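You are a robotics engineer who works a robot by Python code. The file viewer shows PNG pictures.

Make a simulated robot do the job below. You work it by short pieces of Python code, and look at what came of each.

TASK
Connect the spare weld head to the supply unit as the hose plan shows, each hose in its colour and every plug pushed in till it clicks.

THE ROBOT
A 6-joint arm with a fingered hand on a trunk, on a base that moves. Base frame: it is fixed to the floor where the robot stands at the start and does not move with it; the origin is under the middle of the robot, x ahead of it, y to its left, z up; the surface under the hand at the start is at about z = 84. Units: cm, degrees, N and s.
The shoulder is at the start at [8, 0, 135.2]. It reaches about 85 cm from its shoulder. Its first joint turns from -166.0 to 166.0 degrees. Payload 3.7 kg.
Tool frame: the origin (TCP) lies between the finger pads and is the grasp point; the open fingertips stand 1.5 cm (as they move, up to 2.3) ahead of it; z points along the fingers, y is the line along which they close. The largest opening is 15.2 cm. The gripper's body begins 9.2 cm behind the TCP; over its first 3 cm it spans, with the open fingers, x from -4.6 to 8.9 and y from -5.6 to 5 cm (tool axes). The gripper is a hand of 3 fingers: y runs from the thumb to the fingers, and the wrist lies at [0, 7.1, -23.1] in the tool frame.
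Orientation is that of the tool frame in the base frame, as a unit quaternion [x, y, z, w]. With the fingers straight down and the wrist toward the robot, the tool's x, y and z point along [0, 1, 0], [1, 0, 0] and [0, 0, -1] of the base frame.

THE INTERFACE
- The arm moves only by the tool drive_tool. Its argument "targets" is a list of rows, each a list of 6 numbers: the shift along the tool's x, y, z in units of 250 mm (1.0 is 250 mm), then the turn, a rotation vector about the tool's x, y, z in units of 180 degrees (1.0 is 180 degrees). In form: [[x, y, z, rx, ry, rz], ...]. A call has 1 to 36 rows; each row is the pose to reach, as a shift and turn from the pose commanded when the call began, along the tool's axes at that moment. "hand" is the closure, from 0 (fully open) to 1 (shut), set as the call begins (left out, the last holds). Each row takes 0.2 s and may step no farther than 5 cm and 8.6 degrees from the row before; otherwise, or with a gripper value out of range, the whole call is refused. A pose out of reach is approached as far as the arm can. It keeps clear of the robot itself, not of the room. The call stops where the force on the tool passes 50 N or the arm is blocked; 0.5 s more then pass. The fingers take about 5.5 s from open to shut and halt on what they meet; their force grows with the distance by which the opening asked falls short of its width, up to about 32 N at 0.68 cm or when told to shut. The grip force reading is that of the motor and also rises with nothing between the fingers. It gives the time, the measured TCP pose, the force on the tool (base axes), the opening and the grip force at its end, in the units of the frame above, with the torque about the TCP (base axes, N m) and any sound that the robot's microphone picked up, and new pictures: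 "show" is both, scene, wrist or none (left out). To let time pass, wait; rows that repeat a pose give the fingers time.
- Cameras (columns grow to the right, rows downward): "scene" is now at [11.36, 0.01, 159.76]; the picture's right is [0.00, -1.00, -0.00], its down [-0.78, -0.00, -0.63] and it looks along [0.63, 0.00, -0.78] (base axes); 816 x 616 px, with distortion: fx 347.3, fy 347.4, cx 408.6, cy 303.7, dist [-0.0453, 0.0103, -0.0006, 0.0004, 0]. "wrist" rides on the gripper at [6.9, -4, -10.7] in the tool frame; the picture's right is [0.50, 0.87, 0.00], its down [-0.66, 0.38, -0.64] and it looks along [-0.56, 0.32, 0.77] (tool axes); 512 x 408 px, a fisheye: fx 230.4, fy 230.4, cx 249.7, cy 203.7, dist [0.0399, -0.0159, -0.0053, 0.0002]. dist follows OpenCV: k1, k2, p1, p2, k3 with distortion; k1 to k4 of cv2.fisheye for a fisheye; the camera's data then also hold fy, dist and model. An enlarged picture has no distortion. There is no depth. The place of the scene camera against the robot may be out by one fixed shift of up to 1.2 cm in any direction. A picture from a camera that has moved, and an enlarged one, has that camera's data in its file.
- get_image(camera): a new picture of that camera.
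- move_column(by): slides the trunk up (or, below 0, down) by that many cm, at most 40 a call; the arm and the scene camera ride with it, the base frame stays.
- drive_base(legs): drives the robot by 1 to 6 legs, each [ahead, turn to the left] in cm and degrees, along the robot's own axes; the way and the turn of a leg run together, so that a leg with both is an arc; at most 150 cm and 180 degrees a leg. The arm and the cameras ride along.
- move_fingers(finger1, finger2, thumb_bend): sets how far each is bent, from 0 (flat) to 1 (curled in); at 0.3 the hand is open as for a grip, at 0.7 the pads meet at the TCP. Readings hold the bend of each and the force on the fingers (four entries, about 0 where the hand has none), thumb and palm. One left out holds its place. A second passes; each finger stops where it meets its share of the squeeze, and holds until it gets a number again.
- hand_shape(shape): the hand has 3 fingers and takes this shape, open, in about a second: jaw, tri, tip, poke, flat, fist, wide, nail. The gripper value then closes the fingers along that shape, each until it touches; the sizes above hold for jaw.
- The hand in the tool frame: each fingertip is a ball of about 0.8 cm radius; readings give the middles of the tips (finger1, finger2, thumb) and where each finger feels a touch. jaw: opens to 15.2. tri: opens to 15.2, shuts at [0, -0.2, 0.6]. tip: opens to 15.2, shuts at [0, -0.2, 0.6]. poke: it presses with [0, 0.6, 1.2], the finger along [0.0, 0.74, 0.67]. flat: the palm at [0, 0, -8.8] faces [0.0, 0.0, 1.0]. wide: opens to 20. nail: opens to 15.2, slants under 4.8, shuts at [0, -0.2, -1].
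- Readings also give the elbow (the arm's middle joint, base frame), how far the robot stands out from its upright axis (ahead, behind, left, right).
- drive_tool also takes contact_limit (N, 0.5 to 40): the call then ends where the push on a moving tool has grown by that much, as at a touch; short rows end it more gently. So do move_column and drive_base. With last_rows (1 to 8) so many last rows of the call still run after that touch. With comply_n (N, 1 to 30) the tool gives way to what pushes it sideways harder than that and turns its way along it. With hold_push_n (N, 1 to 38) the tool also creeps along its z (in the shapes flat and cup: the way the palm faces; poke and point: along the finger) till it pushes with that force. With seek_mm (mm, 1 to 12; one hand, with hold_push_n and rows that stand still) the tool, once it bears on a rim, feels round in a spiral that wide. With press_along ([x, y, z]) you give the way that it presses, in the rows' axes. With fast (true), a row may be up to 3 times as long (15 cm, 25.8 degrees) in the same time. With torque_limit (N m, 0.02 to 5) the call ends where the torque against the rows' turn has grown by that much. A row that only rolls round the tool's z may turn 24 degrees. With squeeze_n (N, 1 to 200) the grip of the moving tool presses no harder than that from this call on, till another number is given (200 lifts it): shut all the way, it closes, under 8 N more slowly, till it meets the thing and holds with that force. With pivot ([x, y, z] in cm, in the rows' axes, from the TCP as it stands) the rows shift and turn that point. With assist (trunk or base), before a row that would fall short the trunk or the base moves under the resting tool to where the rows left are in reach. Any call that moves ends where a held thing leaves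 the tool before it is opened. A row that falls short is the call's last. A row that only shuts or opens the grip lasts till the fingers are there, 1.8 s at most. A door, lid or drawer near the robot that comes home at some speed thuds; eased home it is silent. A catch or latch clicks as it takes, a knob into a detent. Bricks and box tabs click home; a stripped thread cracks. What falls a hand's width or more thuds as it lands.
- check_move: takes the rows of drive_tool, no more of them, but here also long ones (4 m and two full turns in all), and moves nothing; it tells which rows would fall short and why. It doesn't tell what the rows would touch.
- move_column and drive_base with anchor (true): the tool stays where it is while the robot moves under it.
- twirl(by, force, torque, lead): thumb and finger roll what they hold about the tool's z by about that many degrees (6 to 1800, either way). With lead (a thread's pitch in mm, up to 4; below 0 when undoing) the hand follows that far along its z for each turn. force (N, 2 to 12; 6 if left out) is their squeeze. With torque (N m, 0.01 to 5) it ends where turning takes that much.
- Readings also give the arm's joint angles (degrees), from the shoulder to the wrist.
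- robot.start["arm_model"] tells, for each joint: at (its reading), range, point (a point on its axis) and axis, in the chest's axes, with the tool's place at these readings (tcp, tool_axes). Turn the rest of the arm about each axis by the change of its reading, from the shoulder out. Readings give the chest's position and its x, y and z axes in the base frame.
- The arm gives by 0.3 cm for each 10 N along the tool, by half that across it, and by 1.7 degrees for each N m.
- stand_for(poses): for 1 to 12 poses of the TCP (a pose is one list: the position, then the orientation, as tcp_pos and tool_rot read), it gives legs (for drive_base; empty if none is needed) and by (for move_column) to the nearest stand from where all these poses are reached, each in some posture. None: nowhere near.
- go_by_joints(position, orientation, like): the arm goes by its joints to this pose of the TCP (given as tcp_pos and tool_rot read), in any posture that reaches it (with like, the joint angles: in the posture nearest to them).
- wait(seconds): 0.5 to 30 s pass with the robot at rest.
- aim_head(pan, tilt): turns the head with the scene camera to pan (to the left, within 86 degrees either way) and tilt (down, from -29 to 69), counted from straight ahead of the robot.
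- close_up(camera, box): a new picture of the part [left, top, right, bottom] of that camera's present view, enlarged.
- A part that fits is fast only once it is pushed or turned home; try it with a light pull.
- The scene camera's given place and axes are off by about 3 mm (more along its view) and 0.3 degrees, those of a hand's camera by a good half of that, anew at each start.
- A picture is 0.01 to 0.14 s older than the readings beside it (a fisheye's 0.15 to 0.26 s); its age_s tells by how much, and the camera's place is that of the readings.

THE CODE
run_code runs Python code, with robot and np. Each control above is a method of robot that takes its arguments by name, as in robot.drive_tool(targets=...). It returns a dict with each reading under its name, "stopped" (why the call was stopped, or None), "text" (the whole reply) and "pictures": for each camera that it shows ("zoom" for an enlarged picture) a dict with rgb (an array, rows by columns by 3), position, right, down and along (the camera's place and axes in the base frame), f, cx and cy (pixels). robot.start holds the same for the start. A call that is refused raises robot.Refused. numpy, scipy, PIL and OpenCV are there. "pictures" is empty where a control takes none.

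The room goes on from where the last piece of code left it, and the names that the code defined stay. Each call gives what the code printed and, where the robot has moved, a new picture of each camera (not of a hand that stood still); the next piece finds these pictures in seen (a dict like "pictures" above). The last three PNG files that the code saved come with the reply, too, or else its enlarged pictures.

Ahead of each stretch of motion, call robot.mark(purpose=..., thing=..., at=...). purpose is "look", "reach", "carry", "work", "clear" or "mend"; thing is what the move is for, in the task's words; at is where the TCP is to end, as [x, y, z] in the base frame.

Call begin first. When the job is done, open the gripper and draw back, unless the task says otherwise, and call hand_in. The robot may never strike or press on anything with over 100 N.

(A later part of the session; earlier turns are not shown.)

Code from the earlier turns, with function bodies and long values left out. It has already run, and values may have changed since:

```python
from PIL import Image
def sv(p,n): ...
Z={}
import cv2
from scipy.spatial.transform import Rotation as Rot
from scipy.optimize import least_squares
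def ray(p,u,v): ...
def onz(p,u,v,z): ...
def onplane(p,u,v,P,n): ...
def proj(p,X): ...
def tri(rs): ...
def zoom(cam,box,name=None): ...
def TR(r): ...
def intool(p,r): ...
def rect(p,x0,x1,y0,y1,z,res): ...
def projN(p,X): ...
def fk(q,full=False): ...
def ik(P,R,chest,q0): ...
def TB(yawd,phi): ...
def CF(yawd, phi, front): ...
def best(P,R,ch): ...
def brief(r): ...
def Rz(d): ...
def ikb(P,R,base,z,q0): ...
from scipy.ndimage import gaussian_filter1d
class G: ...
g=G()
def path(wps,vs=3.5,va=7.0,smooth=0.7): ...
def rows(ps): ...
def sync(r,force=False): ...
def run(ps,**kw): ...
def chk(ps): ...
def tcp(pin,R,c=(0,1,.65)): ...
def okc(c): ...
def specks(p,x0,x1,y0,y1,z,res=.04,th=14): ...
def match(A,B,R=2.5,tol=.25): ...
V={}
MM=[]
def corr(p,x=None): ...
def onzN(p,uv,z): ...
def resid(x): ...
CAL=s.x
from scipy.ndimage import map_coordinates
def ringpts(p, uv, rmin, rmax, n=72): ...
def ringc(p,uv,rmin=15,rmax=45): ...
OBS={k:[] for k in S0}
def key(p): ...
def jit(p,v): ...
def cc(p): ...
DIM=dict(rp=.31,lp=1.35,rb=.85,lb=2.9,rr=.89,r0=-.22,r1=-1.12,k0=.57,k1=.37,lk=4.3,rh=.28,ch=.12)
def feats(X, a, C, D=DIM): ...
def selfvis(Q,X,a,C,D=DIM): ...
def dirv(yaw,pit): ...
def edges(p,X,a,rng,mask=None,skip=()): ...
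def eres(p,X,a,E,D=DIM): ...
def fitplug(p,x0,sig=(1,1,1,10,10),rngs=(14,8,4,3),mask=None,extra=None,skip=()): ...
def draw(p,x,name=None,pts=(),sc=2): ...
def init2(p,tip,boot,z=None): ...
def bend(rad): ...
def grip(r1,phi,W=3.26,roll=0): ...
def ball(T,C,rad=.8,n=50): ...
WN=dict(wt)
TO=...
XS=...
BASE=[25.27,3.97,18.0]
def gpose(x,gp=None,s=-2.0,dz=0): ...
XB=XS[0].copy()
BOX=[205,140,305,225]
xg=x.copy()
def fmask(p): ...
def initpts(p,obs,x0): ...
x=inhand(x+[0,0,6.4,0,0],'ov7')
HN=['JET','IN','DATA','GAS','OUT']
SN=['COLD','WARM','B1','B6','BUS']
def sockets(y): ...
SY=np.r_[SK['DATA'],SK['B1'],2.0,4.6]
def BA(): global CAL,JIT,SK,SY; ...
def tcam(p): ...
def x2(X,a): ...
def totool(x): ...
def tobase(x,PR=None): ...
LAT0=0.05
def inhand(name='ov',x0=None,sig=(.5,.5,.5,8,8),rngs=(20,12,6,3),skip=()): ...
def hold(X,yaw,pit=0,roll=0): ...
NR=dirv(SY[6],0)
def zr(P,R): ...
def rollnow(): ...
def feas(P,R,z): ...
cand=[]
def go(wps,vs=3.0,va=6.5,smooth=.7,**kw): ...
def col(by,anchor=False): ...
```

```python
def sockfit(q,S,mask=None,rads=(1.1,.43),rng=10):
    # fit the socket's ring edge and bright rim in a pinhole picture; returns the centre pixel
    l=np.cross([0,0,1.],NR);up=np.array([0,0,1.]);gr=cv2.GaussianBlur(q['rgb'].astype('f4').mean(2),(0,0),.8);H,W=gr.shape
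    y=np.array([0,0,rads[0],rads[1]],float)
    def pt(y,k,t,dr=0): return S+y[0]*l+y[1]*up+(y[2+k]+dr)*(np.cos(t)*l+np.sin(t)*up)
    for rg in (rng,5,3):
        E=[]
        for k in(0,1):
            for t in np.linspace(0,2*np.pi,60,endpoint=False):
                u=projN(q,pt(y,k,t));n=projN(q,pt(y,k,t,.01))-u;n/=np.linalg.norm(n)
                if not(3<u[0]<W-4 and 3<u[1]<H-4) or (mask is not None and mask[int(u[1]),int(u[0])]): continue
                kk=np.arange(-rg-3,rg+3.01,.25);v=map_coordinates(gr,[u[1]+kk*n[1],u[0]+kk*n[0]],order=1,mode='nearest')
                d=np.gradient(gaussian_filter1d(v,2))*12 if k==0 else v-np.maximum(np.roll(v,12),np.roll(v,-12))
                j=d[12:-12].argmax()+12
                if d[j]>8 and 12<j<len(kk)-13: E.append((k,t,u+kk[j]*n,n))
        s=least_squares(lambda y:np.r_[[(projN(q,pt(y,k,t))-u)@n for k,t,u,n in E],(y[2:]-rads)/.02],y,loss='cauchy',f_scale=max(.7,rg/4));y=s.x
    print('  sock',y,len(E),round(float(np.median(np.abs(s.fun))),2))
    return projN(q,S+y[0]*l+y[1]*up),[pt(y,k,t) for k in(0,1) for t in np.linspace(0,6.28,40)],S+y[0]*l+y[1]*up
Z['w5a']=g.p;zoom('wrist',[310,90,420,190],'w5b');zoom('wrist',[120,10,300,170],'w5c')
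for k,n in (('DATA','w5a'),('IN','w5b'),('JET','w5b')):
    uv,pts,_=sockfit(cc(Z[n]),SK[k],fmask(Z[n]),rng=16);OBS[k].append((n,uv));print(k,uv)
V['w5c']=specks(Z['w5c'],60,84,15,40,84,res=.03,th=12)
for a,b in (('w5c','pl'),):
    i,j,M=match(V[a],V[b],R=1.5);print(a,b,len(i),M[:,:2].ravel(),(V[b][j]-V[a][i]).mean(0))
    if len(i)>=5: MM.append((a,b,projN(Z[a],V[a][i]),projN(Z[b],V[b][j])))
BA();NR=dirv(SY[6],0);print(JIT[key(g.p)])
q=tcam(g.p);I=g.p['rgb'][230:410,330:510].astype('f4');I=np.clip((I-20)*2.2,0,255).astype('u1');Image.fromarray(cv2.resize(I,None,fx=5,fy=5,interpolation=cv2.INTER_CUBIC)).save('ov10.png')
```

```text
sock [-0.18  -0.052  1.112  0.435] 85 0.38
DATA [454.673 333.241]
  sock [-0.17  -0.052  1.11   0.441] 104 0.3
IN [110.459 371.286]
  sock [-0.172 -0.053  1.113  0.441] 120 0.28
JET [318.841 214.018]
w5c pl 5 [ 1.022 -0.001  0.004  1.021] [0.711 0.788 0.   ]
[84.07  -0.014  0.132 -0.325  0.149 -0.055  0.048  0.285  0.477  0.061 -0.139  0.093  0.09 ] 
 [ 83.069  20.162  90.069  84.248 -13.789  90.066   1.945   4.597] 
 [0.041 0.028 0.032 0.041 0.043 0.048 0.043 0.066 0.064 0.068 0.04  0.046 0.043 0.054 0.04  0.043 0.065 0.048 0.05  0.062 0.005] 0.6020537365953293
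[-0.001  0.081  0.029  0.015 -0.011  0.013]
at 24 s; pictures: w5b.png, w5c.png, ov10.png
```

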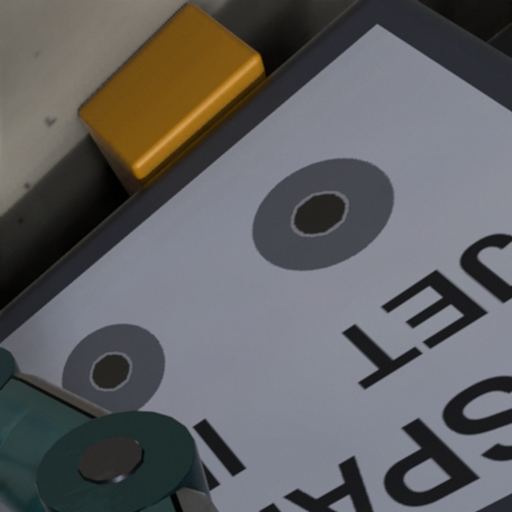

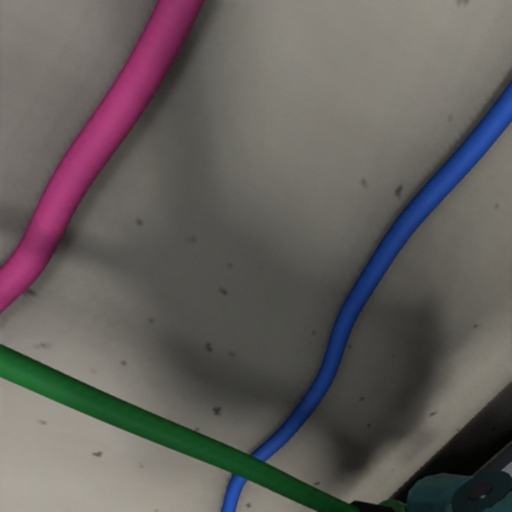

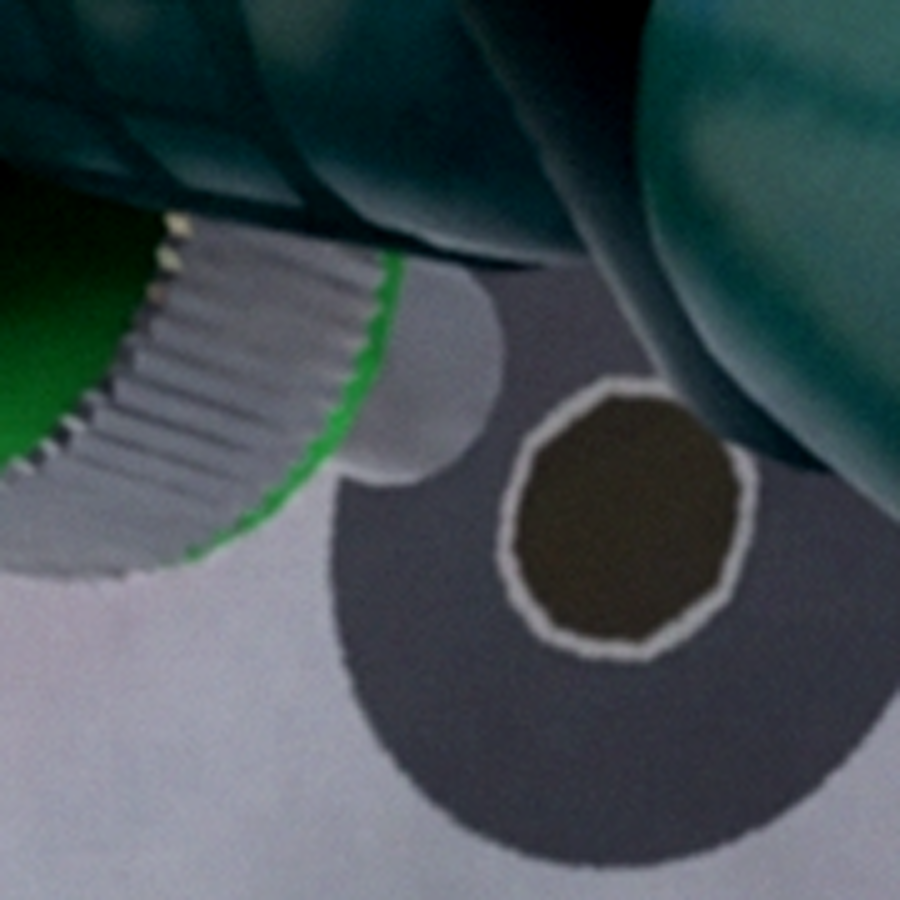

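```python
def edges(p,X,a,rng,mask=None,skip=()):
    F=feats(X,a,p['position']);I=np.sqrt(cv2.GaussianBlur(p['rgb'].astype('f4'),(0,0),.9)+4);H,W=I.shape[:2];out=[]
    for i,(Q,Q2,tag) in enumerate(F):
        if tag in skip or not selfvis(Q,X,a,p['position']): continue
        u=projN(p,Q);t=projN(p,Q2)-u;t/=np.linalg.norm(t);n=np.array([-t[1],t[0]])
        if not(3<u[0]<W-4 and 3<u[1]<H-4) or (mask is not None and mask[int(u[1]),int(u[0])]): continue
        k=np.arange(-rng,rng+.01,.25);v=0
        for o in(-1.5,0,1.5): v=v+np.stack([map_coordinates(I[...,c],[u[1]+k*n[1]+o*t[1],u[0]+k*n[0]+o*t[0]],order=1,mode='nearest') for c in range(3)],1)
        v=gaussian_filter1d(v,2,axis=0);dv=np.gradient(v,axis=0);m=dv.mean(1,keepdims=True)
        if tag in('a0','a1'):
            sg=np.sign((projN(p,Q+.05*a)-u)@n)*(1 if tag=='a0' else -1)
            gm=np.maximum(0,sg*np.gradient(np.linalg.norm(v-v.mean(1,keepdims=True),axis=1)))*2.5
        else: gm=np.linalg.norm(dv-m,axis=1)*(1 if tag in('tip','pin','ring') else 2.5)+(np.abs(m[:,0])*1.7 if tag!='body' else 0)
        j=(gm*np.exp(-.5*(k/rng)**2)).argmax();e=u+k[j]*n
        if mask is not None and tag in('tip','pin') and mask[int(np.clip(e[1],0,H-1)),int(np.clip(e[0],0,W-1))]: continue
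        if 0<j<len(k)-1 and gm[j]>.1: out.append((i,e,n,min(1,gm[j]/(.25 if tag=='tip' else .6))))
    return out
_f0=feats
def feats(X,a,C,D=DIM):
    out=_f0(X,a,C,D);v=C-X;vs=v@a;vp=v-vs*a;d=np.linalg.norm(vp);e1=vp/d;e2=np.cross(a,e1)
    if vs<-d*.8:
        out=[o for o in out if o[2]!='tip']
        pt=lambda t:X+(D['lp']-.08)*a+D['rp']*(np.cos(t)*e1+np.sin(t)*e2)
        out+=[(pt(t),pt(t+.01),'tip') for t in np.linspace(-1.5,1.5,20)]
    return out
# refit the dimensions with the table at its touched height
VW=[(cc(Z['w2b']),XS[0]),(cc(Z['w2p']),XS[1]),(cc(Z['w2g']),XS[2]),(cc(Z['w3g']),xg),(cc(Z['w4h']),np.array([79.326,49.081,84.838,75.837,.211]))]
XX=[fitplug(p,np.r_[x_[:2],CAL[0]+.84,x_[3],0],sig=(1,1,.001,10,.3),mask=fmask(p)) for p,x_ in VW]
for it in range(3):
    ES=[edges(v[0],x_[:3],dirv(*x_[3:]),7 if it==0 else 3,fmask(v[0])) for v,x_ in zip(VW,XX)];ks=[k for k in DIM if k!='ch'];d0=np.array([DIM[k] for k in ks])
    def f(y):
        D=dict(zip(ks,y[25:]));o=[(y[25:]-d0)/.2,np.repeat((D['rh']-.28)/.005,4),np.repeat((D['r0']+.27)/.005,4)]
        for i in range(5):
            x_=y[5*i:5*i+5];a=dirv(*x_[3:]);o+=[eres(VW[i][0],x_[:3],a,ES[i],D),np.repeat((x_[2]-1.5*a[2]-CAL[0]-D['rb'])/.06,8),np.repeat(x_[4]/.5,8)]
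        return np.concatenate(o)
    s=least_squares(f,np.r_[np.concatenate(XX),d0],loss='soft_l1');DIM.update(zip(ks,s.x[25:]));XX=list(s.x[:25].reshape(5,5))
print({k:round(float(v),3) for k,v in DIM.items()},np.array(XX));XB,XP1=XX[0].copy(),XX[1].copy()
def align(k,name='al',tip=None):
    q=cc(g.p);qt=tcam(g.p);Cb=np.c_[q['right'],q['down'],q['along']];Ct=np.c_[qt['right'],qt['down'],qt['along']]
    R=Cb@Ct.T;P=q['position']-R@qt['position'];xb=tobase(g.h,(P,R));a=dirv(*xb[3:]);T=xb[:3]+(DIM['lp']-.08)*a
    print('  tip px',projN(q,T),'tool by cam - reading',P-TR(g.r)[0],'- cmd',P-g.P)
    if tip is not None: o,d=ray(q,*tip);T=o+d*((T-o)@d)
    uv,pts,S=sockfit(q,SK[k],fmask(q),rads=(1.112,.438),rng=14)
    l=np.cross([0,0,1.],NR);e=np.array([(S-T)@NR-.08,(S-T)@l,(S-T)[2]]);print('  socket - tip (gap, left, up)',e,'yaw err',round(xb[3]-SY[6],2),'pitch',round(xb[4],2))
    I=draw(q,xb,None,pts=pts,sc=3)[400:1400,300:];Image.fromarray(I).save(name+'.png');g.e=e;g.xb=xb;return e
inhand(None,x0=np.array([-.247,2.351,1.995,102.6,28.2]),rngs=(8,5,3));align('DATA','al1',tip=(410.4,305.0))
```

```text
plug [74.738 38.45  84.91  92.991 -0.122] n 109 med 0.26 sd [0.006 0.004 0.001 0.157 0.257]
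  plug [70.081 47.615 84.91  85.238 -0.392] n 113 med 0.24 sd [0.004 0.007 0.001 0.082 0.208]
  plug [79.175 49.16  84.91  91.924 -0.03 ] n 113 med 0.22 sd [0.005 0.005 0.001 0.13  0.162]
  plug [79.163 49.142 84.91  91.856 -0.114] n 88 med 0.26 sd [0.008 0.016 0.001 0.249 0.263]
  plug [79.213 48.905 84.91  75.589 -0.273] n 72 med 0.49 sd [0.006 0.008 0.001 0.105 0.133]
{'rp': 0.336, 'lp': 1.353, 'rb': 0.831, 'lb': 2.931, 'rr': 0.895, 'r0': -0.27, 'r1': -1.225, 'k0': 0.591, 'k1': 0.413, 'lk': 4.228, 'rh': 0.28, 'ch': 0.121} [[74.743 38.42  84.914 92.93  -0.034]
 [70.08  47.599 84.891 85.259 -0.197]
 [79.184 49.14  84.897 91.906 -0.053]
 [79.178 49.131 84.891 91.912 -0.071]
 [79.231 48.92  84.887 75.589 -0.219]]
  plug [ -0.229   2.312   1.992 102.361  28.471] n 79 med 0.31 sd [0.009 0.01  0.017 0.118 0.113]
   tips [-2.041 -1.772] mid [-1.906  0.052  0.254] touch [array([-2.038,  0.859,  0.137]), array([-1.798, -0.771,  0.358])]
   base [80.368 20.215 89.952  2.2   -0.708]
  tip px [410.915 303.502] tool by cam - reading [ 0.011 -0.019 -0.003] - cmd [ 0.091  0.065 -0.072]
  sock [-0.009 -0.006  1.112  0.435] 85 0.41
  socket - tip (gap, left, up) [ 1.333 -0.13   0.111] yaw err 0.35 pitch -0.66
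at 24 s; pictures: al1.png
```

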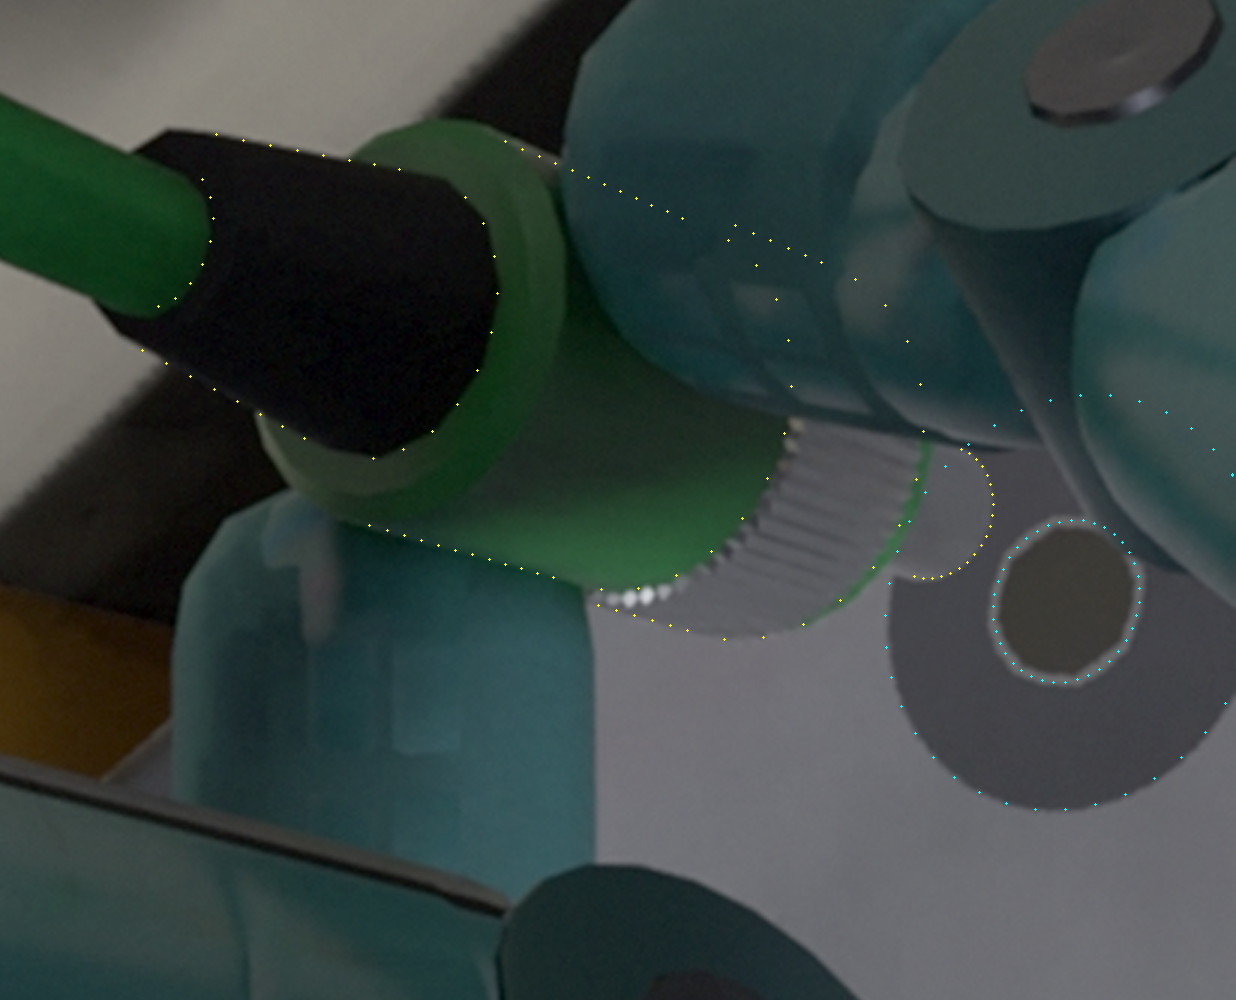

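```python
LF=np.cross([0,0,1.],NR);UP=np.array([0,0,1.])
def off3(e): return e[0]*NR+e[1]*LF+e[2]*UP
robot.mark(purpose='work',thing='green hose plug into DATA',at=(g.P+2.7*NR).tolist())
r=go([(g.P+off3(g.e-[.25,0,0]),g.R,.6)])
inhand(None,rngs=(8,5,3));align('DATA','al2')
```

```text
t 24.4 stop None P [78.55, 19.79, 90.72] q [0.592, 0.769, 0.154, 0.184] F [0.3, 0.1, -0.7] T [-0.02, 0.02, 0.02]
  bend [0.64, 0.66, 1.0] ff [10.2, 9.9, 0.1, 0.0, 0.1, 0.0] tips [[1.52, 0.92, 0.91], [-1.21, 0.69, 0.81], [-0.02, 3.03, -4.01]] gap 4.0 gf 10.7
  J [-1.7, 23.6, 0.0, 72.6, -4.4, -109.5, 6.1] chest [25.39, 3.98, 144.89]
  * touch [[1.03, 0.8, 0.84], [-0.7, 0.84, 0.91], None]
  * joints allow a turn about the tool's z of [160.0, -170.0]
  meas-cmd [ 0.133  0.137 -0.099] 0.5
  plug [ -0.224   2.316   1.985 102.229  28.214] n 78 med 0.41 sd [0.009 0.009 0.017 0.112 0.112]
   tips [-2.036 -1.772] mid [-1.904  0.051  0.255] touch [array([-2.081,  0.905,  0.183]), array([-1.691, -0.778,  0.313])]
   base [81.505 20.192 90.04   2.561 -0.439]
  tip px [411.607 303.903] tool by cam - reading [ 0.089 -0.07  -0.083] - cmd [ 0.222  0.067 -0.182]
  sock [ 0.04  -0.106  1.116  0.429] 63 0.27
  socket - tip (gap, left, up) [0.12  0.026 0.008] yaw err 0.47 pitch -0.34
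at 24 s; pictures: scene, wrist, al2.png
```

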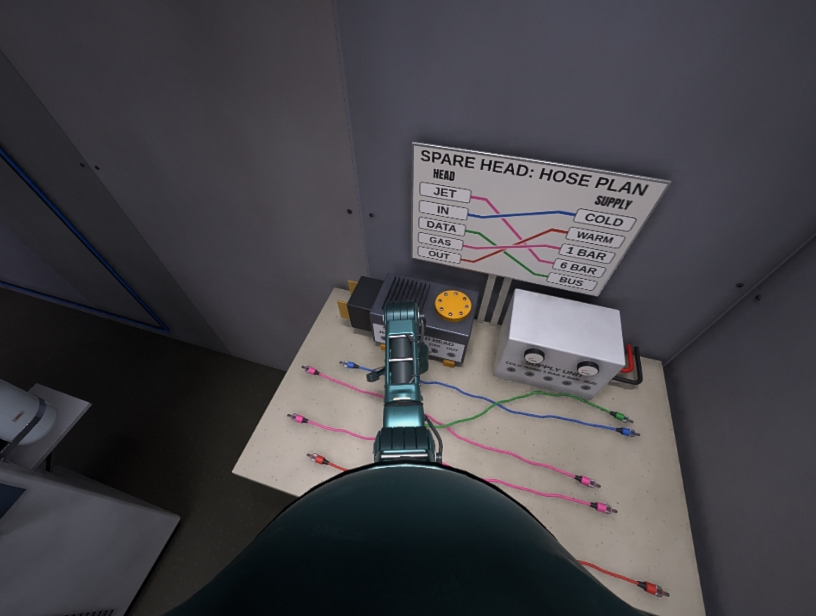

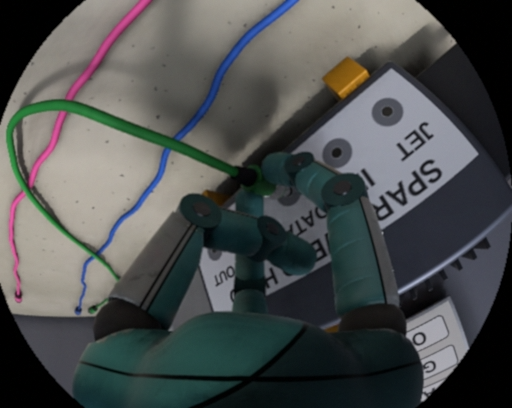

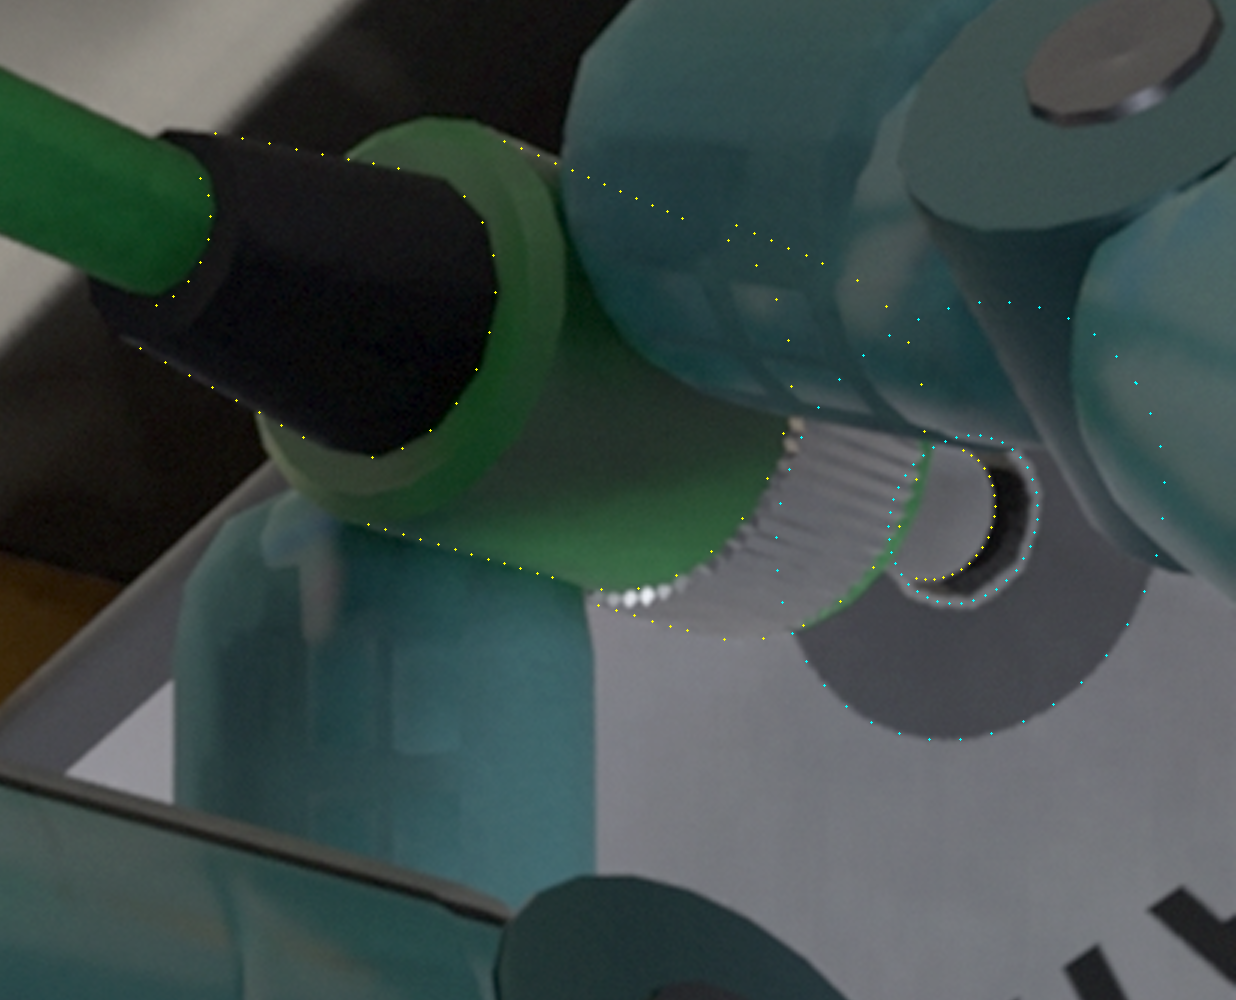

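```python
def push(d,lim,step=.15,**kw):
    P0,R0=g.P.copy(),g.R.copy();b=TR(g.r)[0]-g.P;d=np.array(d,float);L=np.linalg.norm(d);n=int(np.ceil(L/step))
    r=run([(P0+d*(i+1)/n,R0) for i in range(n)],contact_limit=lim,**kw)
    if r['stopped']: g.R=R0;g.P=P0+d/L*np.clip((TR(r)[0]-b-P0)@d/L,0,L)
    print('  went',round((g.P-P0)@d/L,2),'of',round(L,2));return r
r=push(1.9*NR,9)
inhand(None,rngs=(14,8,5,3),skip=('tip','pin','ak'));align('DATA','al3')
```

```text
t 27.5 stop stopped in row 13: the force on the tool changed by as much as was asked; the commanded pose now lies on the row's line, as far along as the tool got P [79.66, 19.78, 90.69] q [0.593, 0.768, 0.154, 0.184] F [-3.1, 0.4, 0.9] T [-0.02, 0.0, -0.02]
  bend [0.64, 0.66, 1.0] ff [12.0, 11.8, 0.1, 0.1, 0.1, 0.0] tips [[1.52, 0.92, 0.91], [-1.21, 0.69, 0.81], [-0.02, 3.03, -4.01]] gap 4.0 gf 12.1
  J [-1.3, 25.8, 0.0, 68.8, -4.5, -108.0, 5.7] chest [25.35, 3.97, 144.89]
  * touch [[1.01, 0.89, 0.85], [-0.67, 0.69, 0.89], None]
  * joints allow a turn about the tool's z of [160.0, -170.0]
  * stopped in row 13 the force on the tool changed by as much as was asked; the commanded pose now lies on the row's line, as far along as the tool got
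  meas-cmd [-0.656  0.063 -0.129] 0.45
  (resynced)
  went 1.11 of 1.9
  plug [ -0.227   2.308   1.959 102.489  27.078] n 48 med 0.36 sd [0.011 0.015 0.019 0.323 0.258]
   tips [-2.02 -1.74] mid [-1.88   0.048  0.273] touch [array([-1.975,  0.902,  0.235]), array([-1.807, -0.782,  0.276])]
   base [82.597 20.169 90.03   2.174  0.702]
  tip px [411.726 306.238] tool by cam - reading [-0.102 -0.018 -0.045] - cmd [ 0.033  0.071 -0.174]
  sock [-0.028 -0.156  1.141  0.259] 39 0.34
  socket - tip (gap, left, up) [-0.779 -0.047 -0.09 ] yaw err 0.32 pitch 0.72
at 28 s; pictures: scene, wrist, al3.png
```

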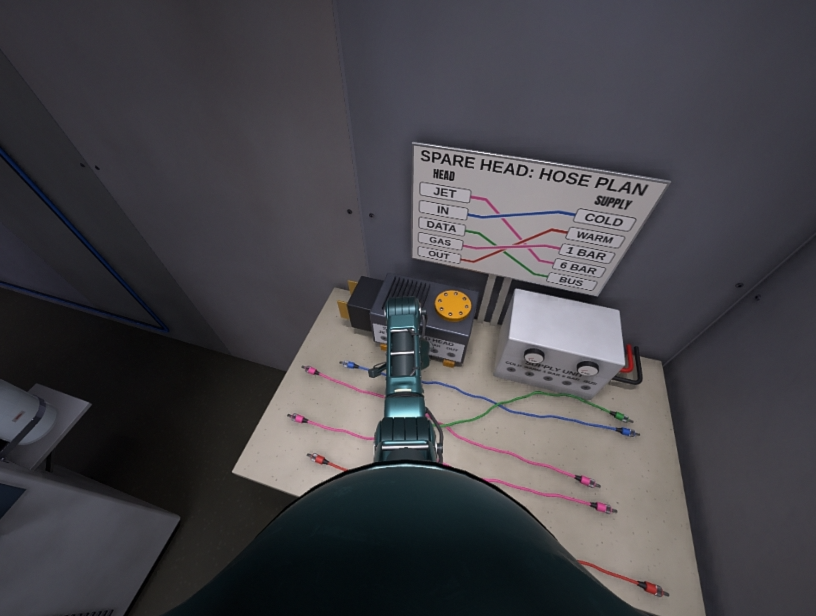

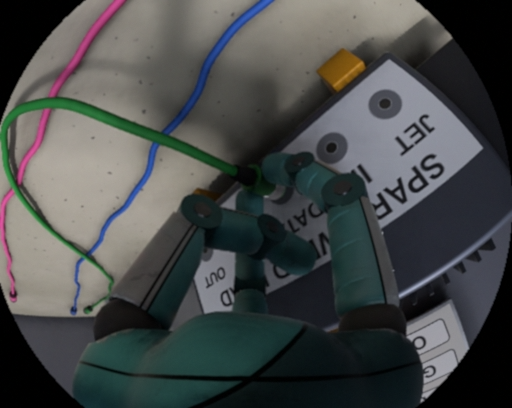

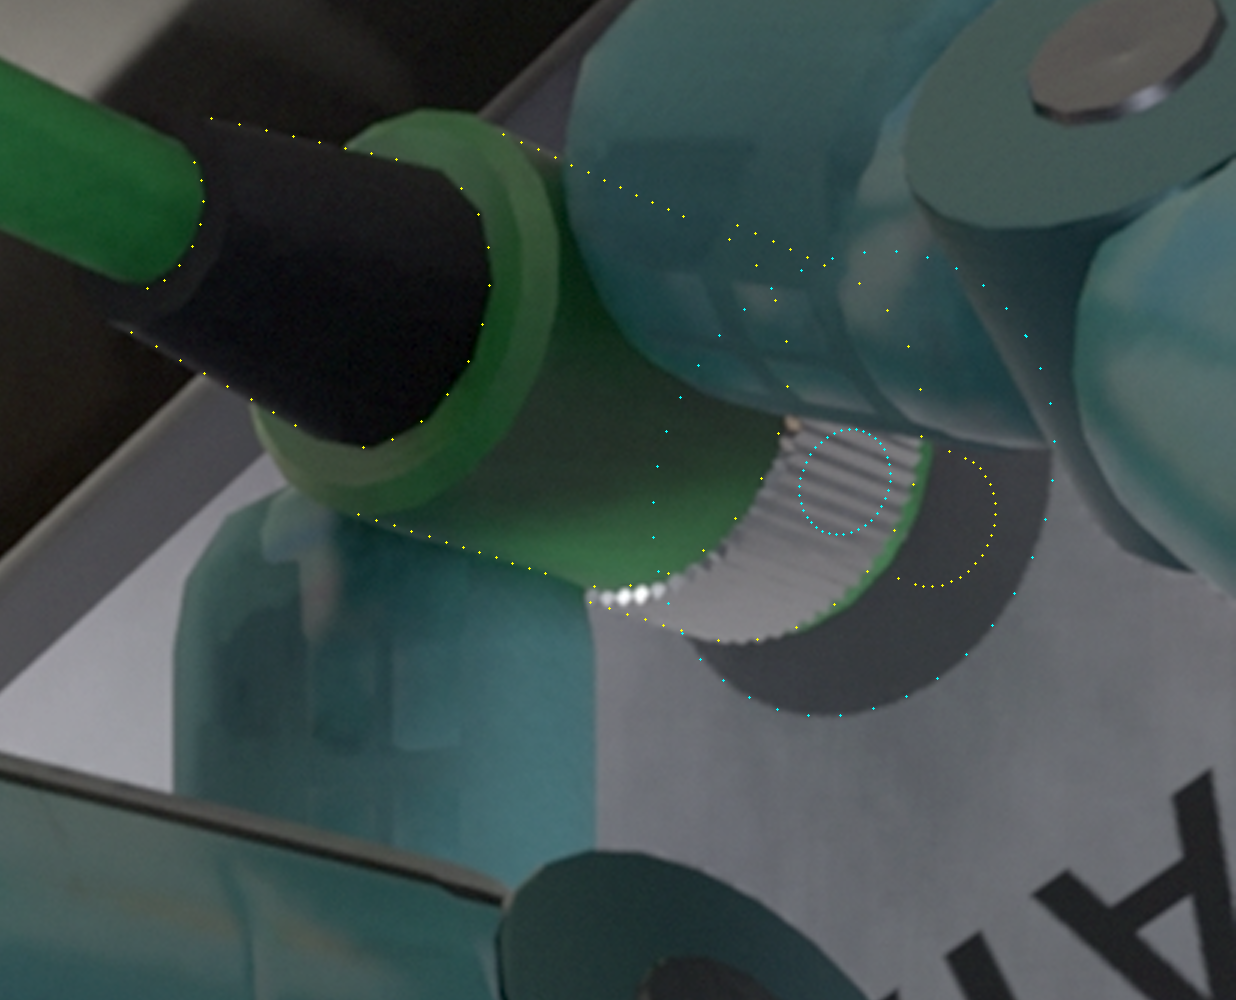

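```python
r=push(1.5*NR,20)
print(r['text'])
inhand(None,rngs=(20,12,6,3),skip=('tip','pin','ak'));align('DATA','al4')
```

```text
t 30.0 stop None P [80.27, 19.72, 90.73] q [0.592, 0.771, 0.15, 0.18] F [-14.7, -0.7, 2.9] T [0.0, 0.04, -0.01]
  bend [0.64, 0.67, 1.0] ff [15.4, 16.6, 0.1, 0.0, 0.1, 0.0] tips [[1.48, 0.87, 0.92], [-1.07, 0.58, 0.7], [-0.02, 3.03, -4.01]] gap 4.03 gf 16.1
  J [-0.8, 28.2, 0.0, 64.6, -4.5, -106.8, 5.3] chest [25.14, 3.9, 144.94]
  * touch [[1.02, 0.78, 0.93], [-0.61, 0.67, 0.87], None]
  * joints allow a turn about the tool's z of [160.0, -170.0]
  * heard snap
  meas-cmd [-0.754 -0.022 -0.089] 1.17
  went 1.5 of 1.5
time: 30.0
tcp_pos: [80.27, 19.72, 90.73]
tool_rot: [0.592, 0.771, 0.15, 0.18]
wrist_force: [-14.7, -0.7, 2.9]
ft_torque: [0.0, 0.04, -0.01]
finger_gap: 4.03
gripper_force: 16.1
shape: fingers
bend: [0.64, 0.67, 1.0]
finger forces: [15.4, 16.6, 0.1, 0.0, 0.1, 0.0]
fingertips: [[1.48, 0.87, 0.92], [-1.07, 0.58, 0.7], [-0.02, 3.03, -4.01]]
touch: [[1.02, 0.78, 0.93], [-0.61, 0.67, 0.87], -]
joint angles: [-0.8, 28.2, 0.0, 64.6, -4.5, -106.8, 5.3]
elbow: [51.12, 12.53, 116.58]
joints allow a turn about the tool's z of: [160.0, -170.0]
trunk travel left (down, up): [-80.9, 3.1]
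robot x, y, heading: [25.33, 3.73, 18.0]
stands out: [60.0, 26.8, 30.4, 30.4]
chest position: [25.14, 3.9, 144.94]
chest axes: [[0.9509, 0.3094, 0.0028], [-0.3094, 0.9509, -0.0005], [-0.0028, -0.0004, 1.0]]
head pan, tilt: [0.2, 51.1]
heard: snap
  plug [ -0.187   2.16    1.877 103.444  27.07 ] n 49 med 0.26 sd [0.01  0.015 0.017 0.269 0.259]
   tips [-1.898 -1.721] mid [-1.81   0.048  0.273] touch [array([-1.876,  0.853,  0.104]), array([-1.661, -0.758,  0.281])]
   base [83.024 20.121 90.038  1.604  0.032]
  tip px [404.852 304.692] tool by cam - reading [ 0.052  0.089 -0.073] - cmd [-0.702  0.067 -0.162]
  sock [ 0.048 -0.101  1.11   0.209] 30 0.17
  socket - tip (gap, left, up) [-1.365  0.015 -0.009] yaw err -0.44 pitch 0.18
at 30 s; pictures: scene, wrist, al4.png
```

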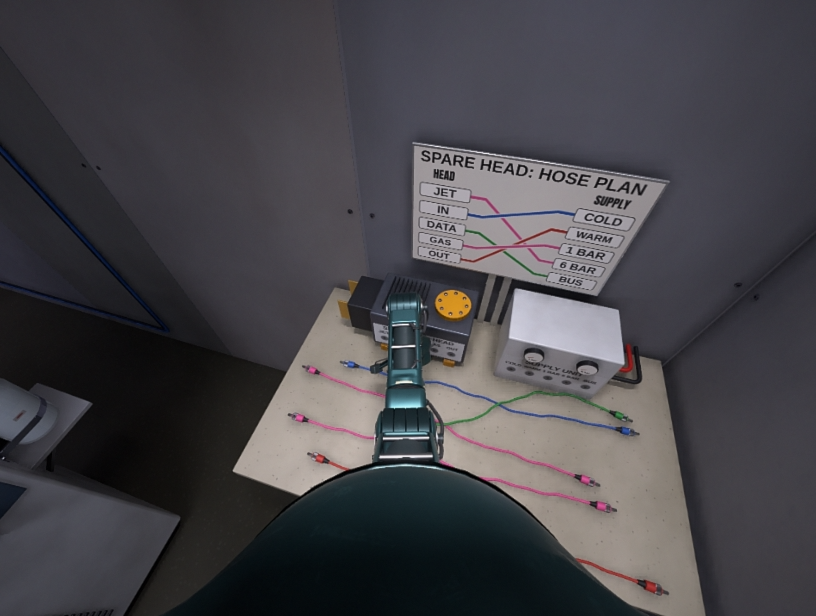

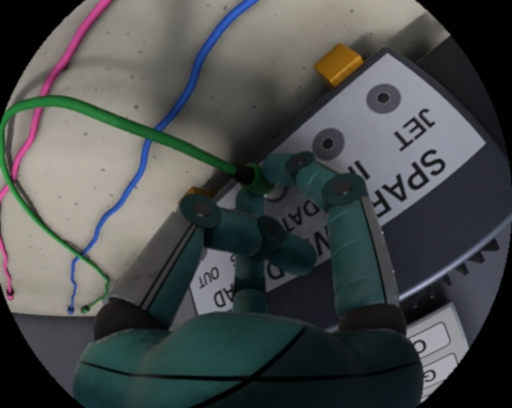

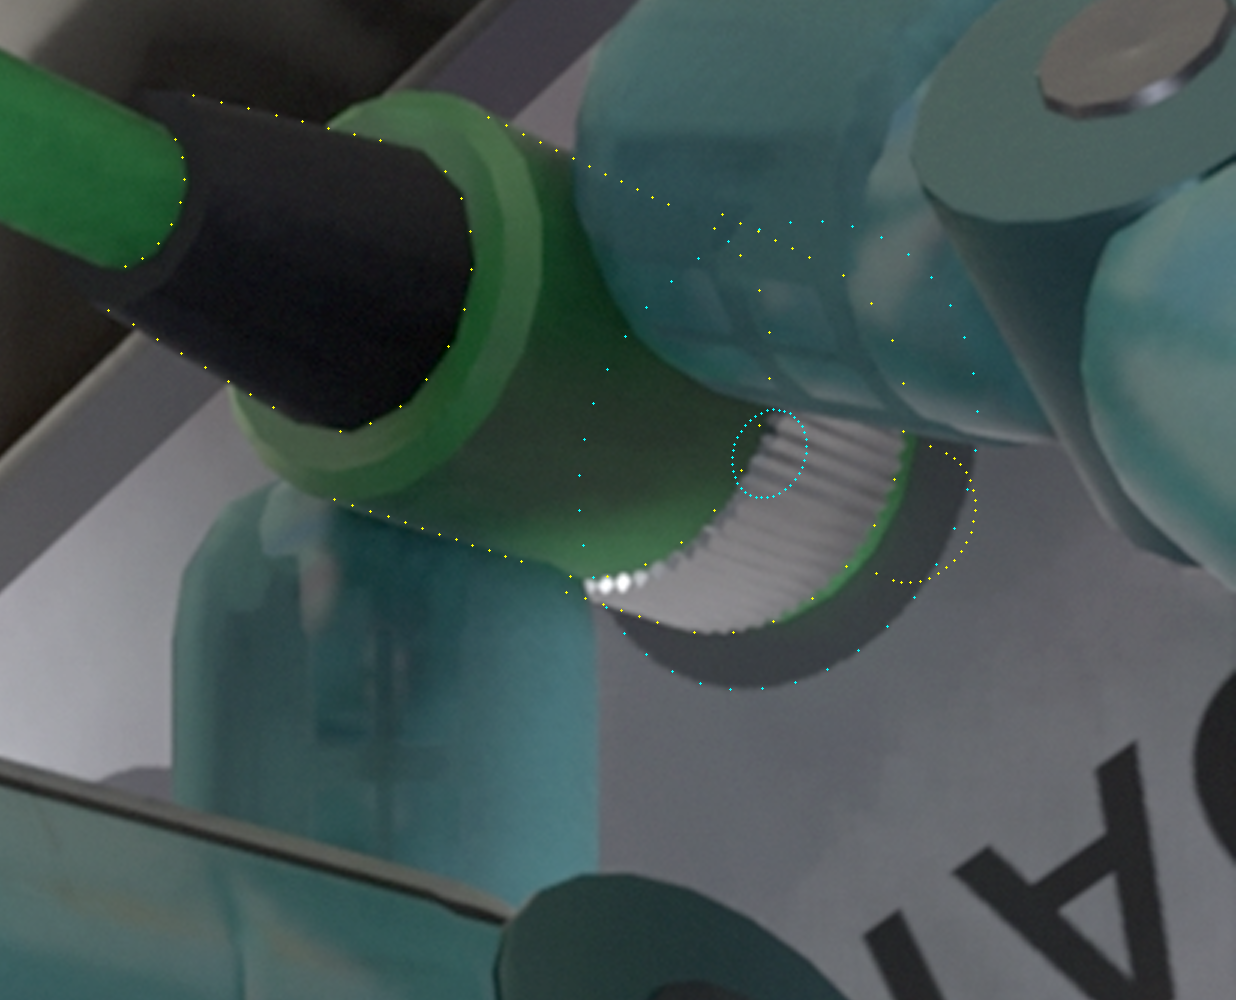

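```python
def tug(d):
    P0=g.P.copy();n=int(np.ceil(d/.35));ps=[(P0-NR*d*(i+1)/n,g.R) for i in range(n)];return run(ps+[ps[-1]]*2)
r=tug(1.25)
inhand(None,rngs=(20,12,6,3),skip=('tip','pin','ak'));align('DATA','al5')
zoom('scene',[560,375,660,455],'z2')
```

```text
t 31.4 stop None P [80.12, 19.73, 90.87] q [0.593, 0.769, 0.154, 0.184] F [2.7, 0.1, 0.0] T [0.02, 0.0, -0.03]
  bend [0.64, 0.67, 1.0] ff [10.8, 9.9, 0.1, 0.1, 0.1, 0.1] tips [[1.48, 0.87, 0.92], [-1.14, 0.72, 0.68], [-0.02, 3.03, -4.01]] gap 4.02 gf 10.3
  J [-1.0, 26.5, 0.0, 67.9, -4.6, -107.5, 5.5] chest [25.55, 4.02, 144.89]
  * mean force [1.3, 0.56, 0.09]
  * touch [[1.12, 0.85, 0.89], [-0.62, 0.75, 0.93], None]
  * joints allow a turn about the tool's z of [160.0, -170.0]
  meas-cmd [0.345 0.031 0.051] 0.49
  plug [ -0.222   2.289   2.062 102.979  27.638] n 48 med 0.31 sd [0.011 0.015 0.018 0.285 0.259]
   tips [-2.093 -1.813] mid [-1.953  0.047  0.402] touch [array([-2.053,  0.985,  0.248]), array([-1.774, -0.733,  0.349])]
   base [83.087 20.125 90.109  1.809  0.118]
  tip px [409.181 301.308] tool by cam - reading [ 0.084  0.096 -0.225] - cmd [ 0.428  0.127 -0.174]
  sock [ 0.105 -0.139  1.112  0.179] 34 0.22
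  socket - tip (gap, left, up) [-1.459  0.05   0.031] yaw err -0.1 pitch 0.27
at 31 s; pictures: scene, wrist, al5.png, z2.png
```

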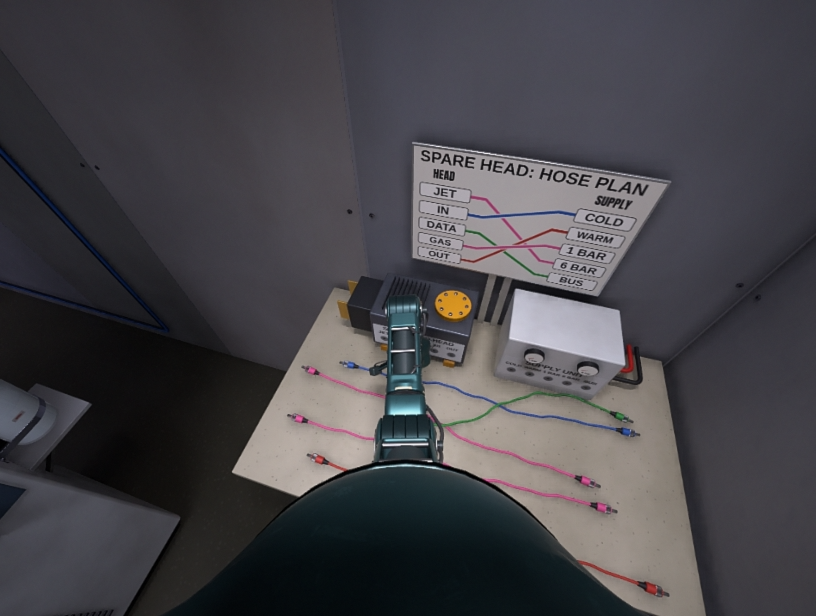

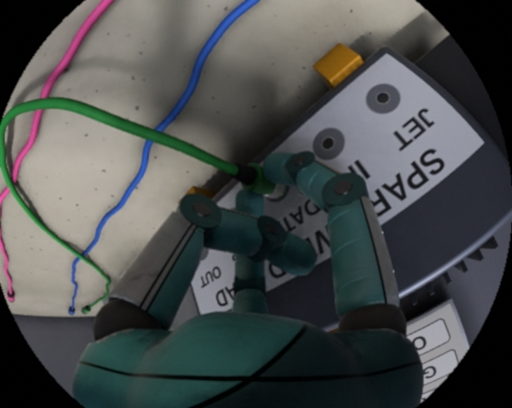

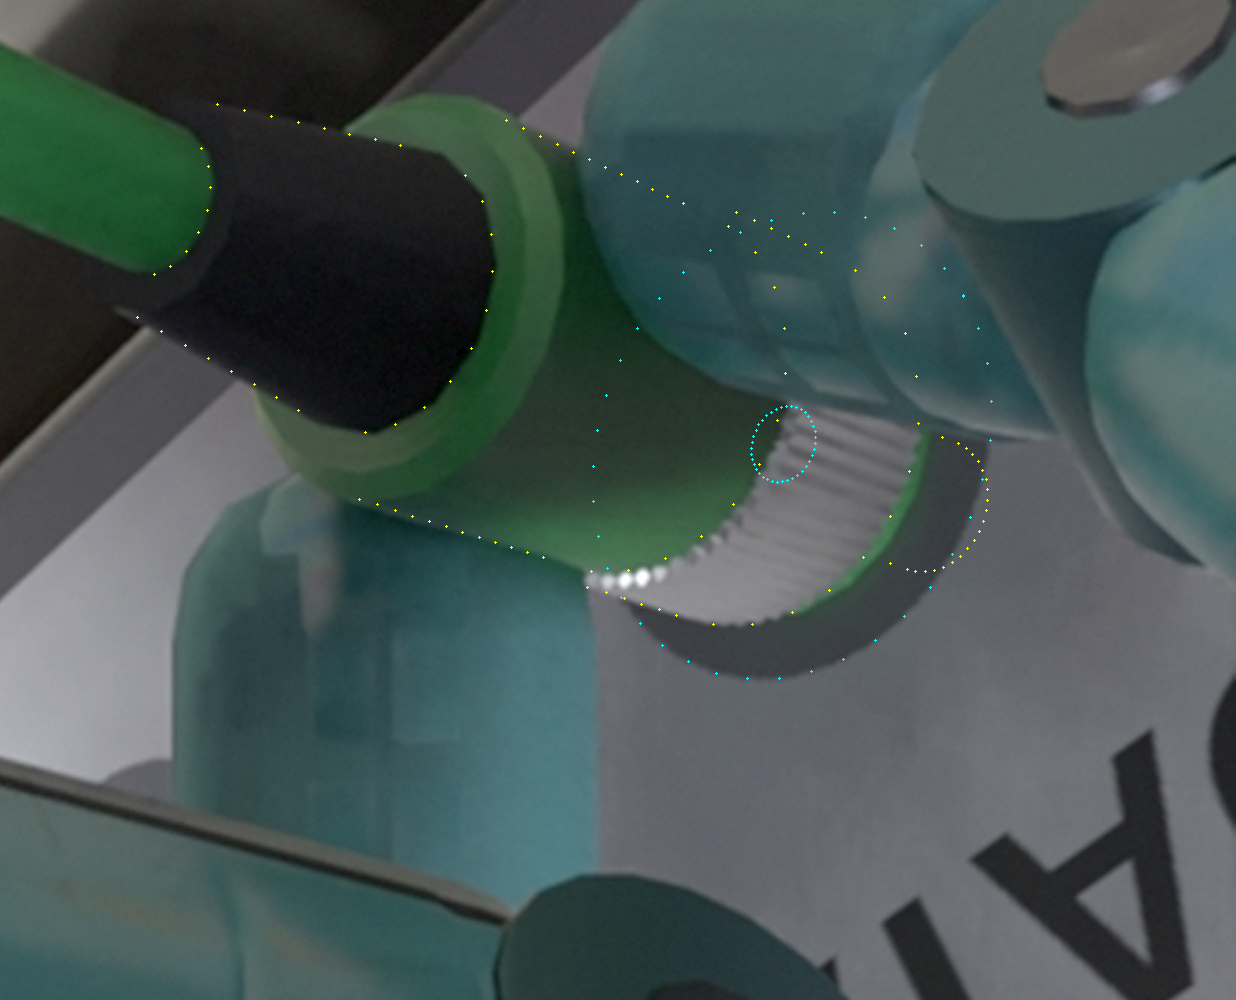

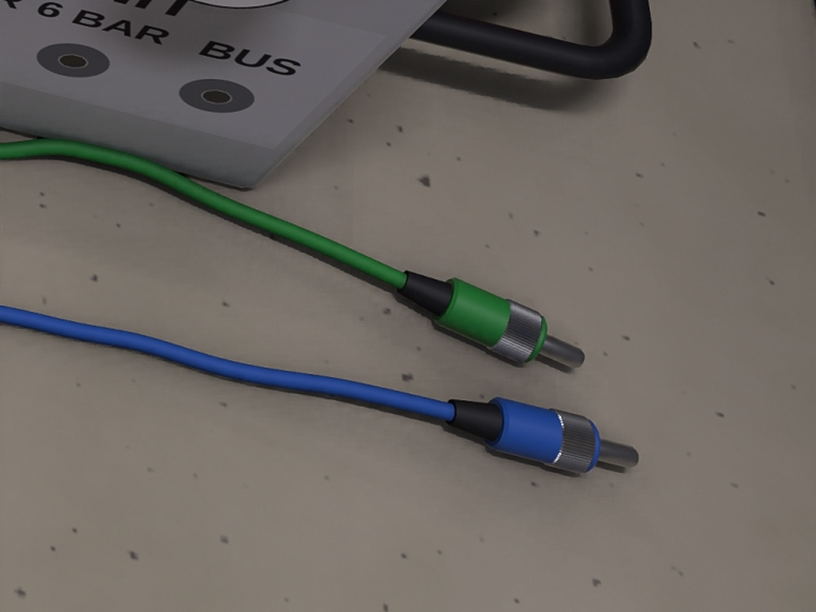

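```python
def scenebox(X,w=68,h=51):
    u=projN(seen['scene'],X);return [u[0]-w/2,u[1]-h/2,u[0]+w/2,u[1]+h/2]
def tabfit(cam,x0,name,box=None,skip=(),rngs=(14,8,4,3),sig=(1,1,.001,10,.2)):
    x0=np.array(x0,float);x0[2]=CAL[0]+.83;x0[4]=0
    if box is None:
        full=robot.get_image(camera=cam)['pictures'][cam];u=projN(cc(full),x0[:3]-1.5*dirv(x0[3],0));hw=(34,25.5) if cam=='scene' else (50,42)
        u=np.clip(u,hw,np.array(full['rgb'].shape[1::-1])-hw);box=[u[0]-hw[0],u[1]-hw[1],u[0]+hw[0],u[1]+hw[1]]
    q=cc(zoom(cam,box));g.tq=q;x=fitplug(q,x0,sig=sig,mask=fmask(q) if cam=='wrist' else None,skip=skip,rngs=rngs);draw(q,x,name,sc=2 if cam=='wrist' else 1);return x
XB2=tabfit('scene',XB,'t1')
GP=grip(1.62,29,W=2.806)
OPEN=.62
P,R=gpose(XB)
robot.mark(purpose='clear',thing='green hose plug in DATA',at=(g.P+[-1,0,3]).tolist())
r=robot.move_fingers(finger1=OPEN,finger2=OPEN);brief(r);sync(r)
wps=[(g.P+[-.5,0,2.6],g.R,1.5),(tcp([78,30,92],TB(55,31)),TB(55,31)),(P+[0,0,4.5],R),(P+[0,0,2.6],R,1.5)]
c=chk(path(wps,3,6.5))
```

```text
plug [74.775 38.416 84.9   93.177 -0.051] n 116 med 0.26 sd [0.006 0.005 0.001 0.159 0.186]
t 32.6 stop None P [79.89, 19.71, 90.79] q [0.593, 0.769, 0.153, 0.184] F [0.8, -0.1, -0.5] T [-0.03, 0.02, -0.05]
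  bend [0.62, 0.62, 1.0] ff [0.0, 0.0, 0.0, 0.0, 0.1, 0.1] tips [[1.97, 1.18, 0.75], [-1.99, 1.2, 0.75], [-0.02, 3.03, -4.01]] gap 3.91 gf 0.1
  J [-1.0, 26.4, 0.0, 68.1, -4.5, -107.7, 5.5] chest [25.36, 3.99, 144.85]
  * mean force [0.33, 0.08, 0.0]
  meas-cmd [ 0.115  0.011 -0.029] 0.54
18 rows; every row is in reach
fingertips at the last pose, as now bent (base frame): [[73.0, 36.8, 87.6], [77.0, 37.0, 87.6], [75.0, 36.2, 92.6]]
at 33 s; pictures: scene, wrist, t1.png
```

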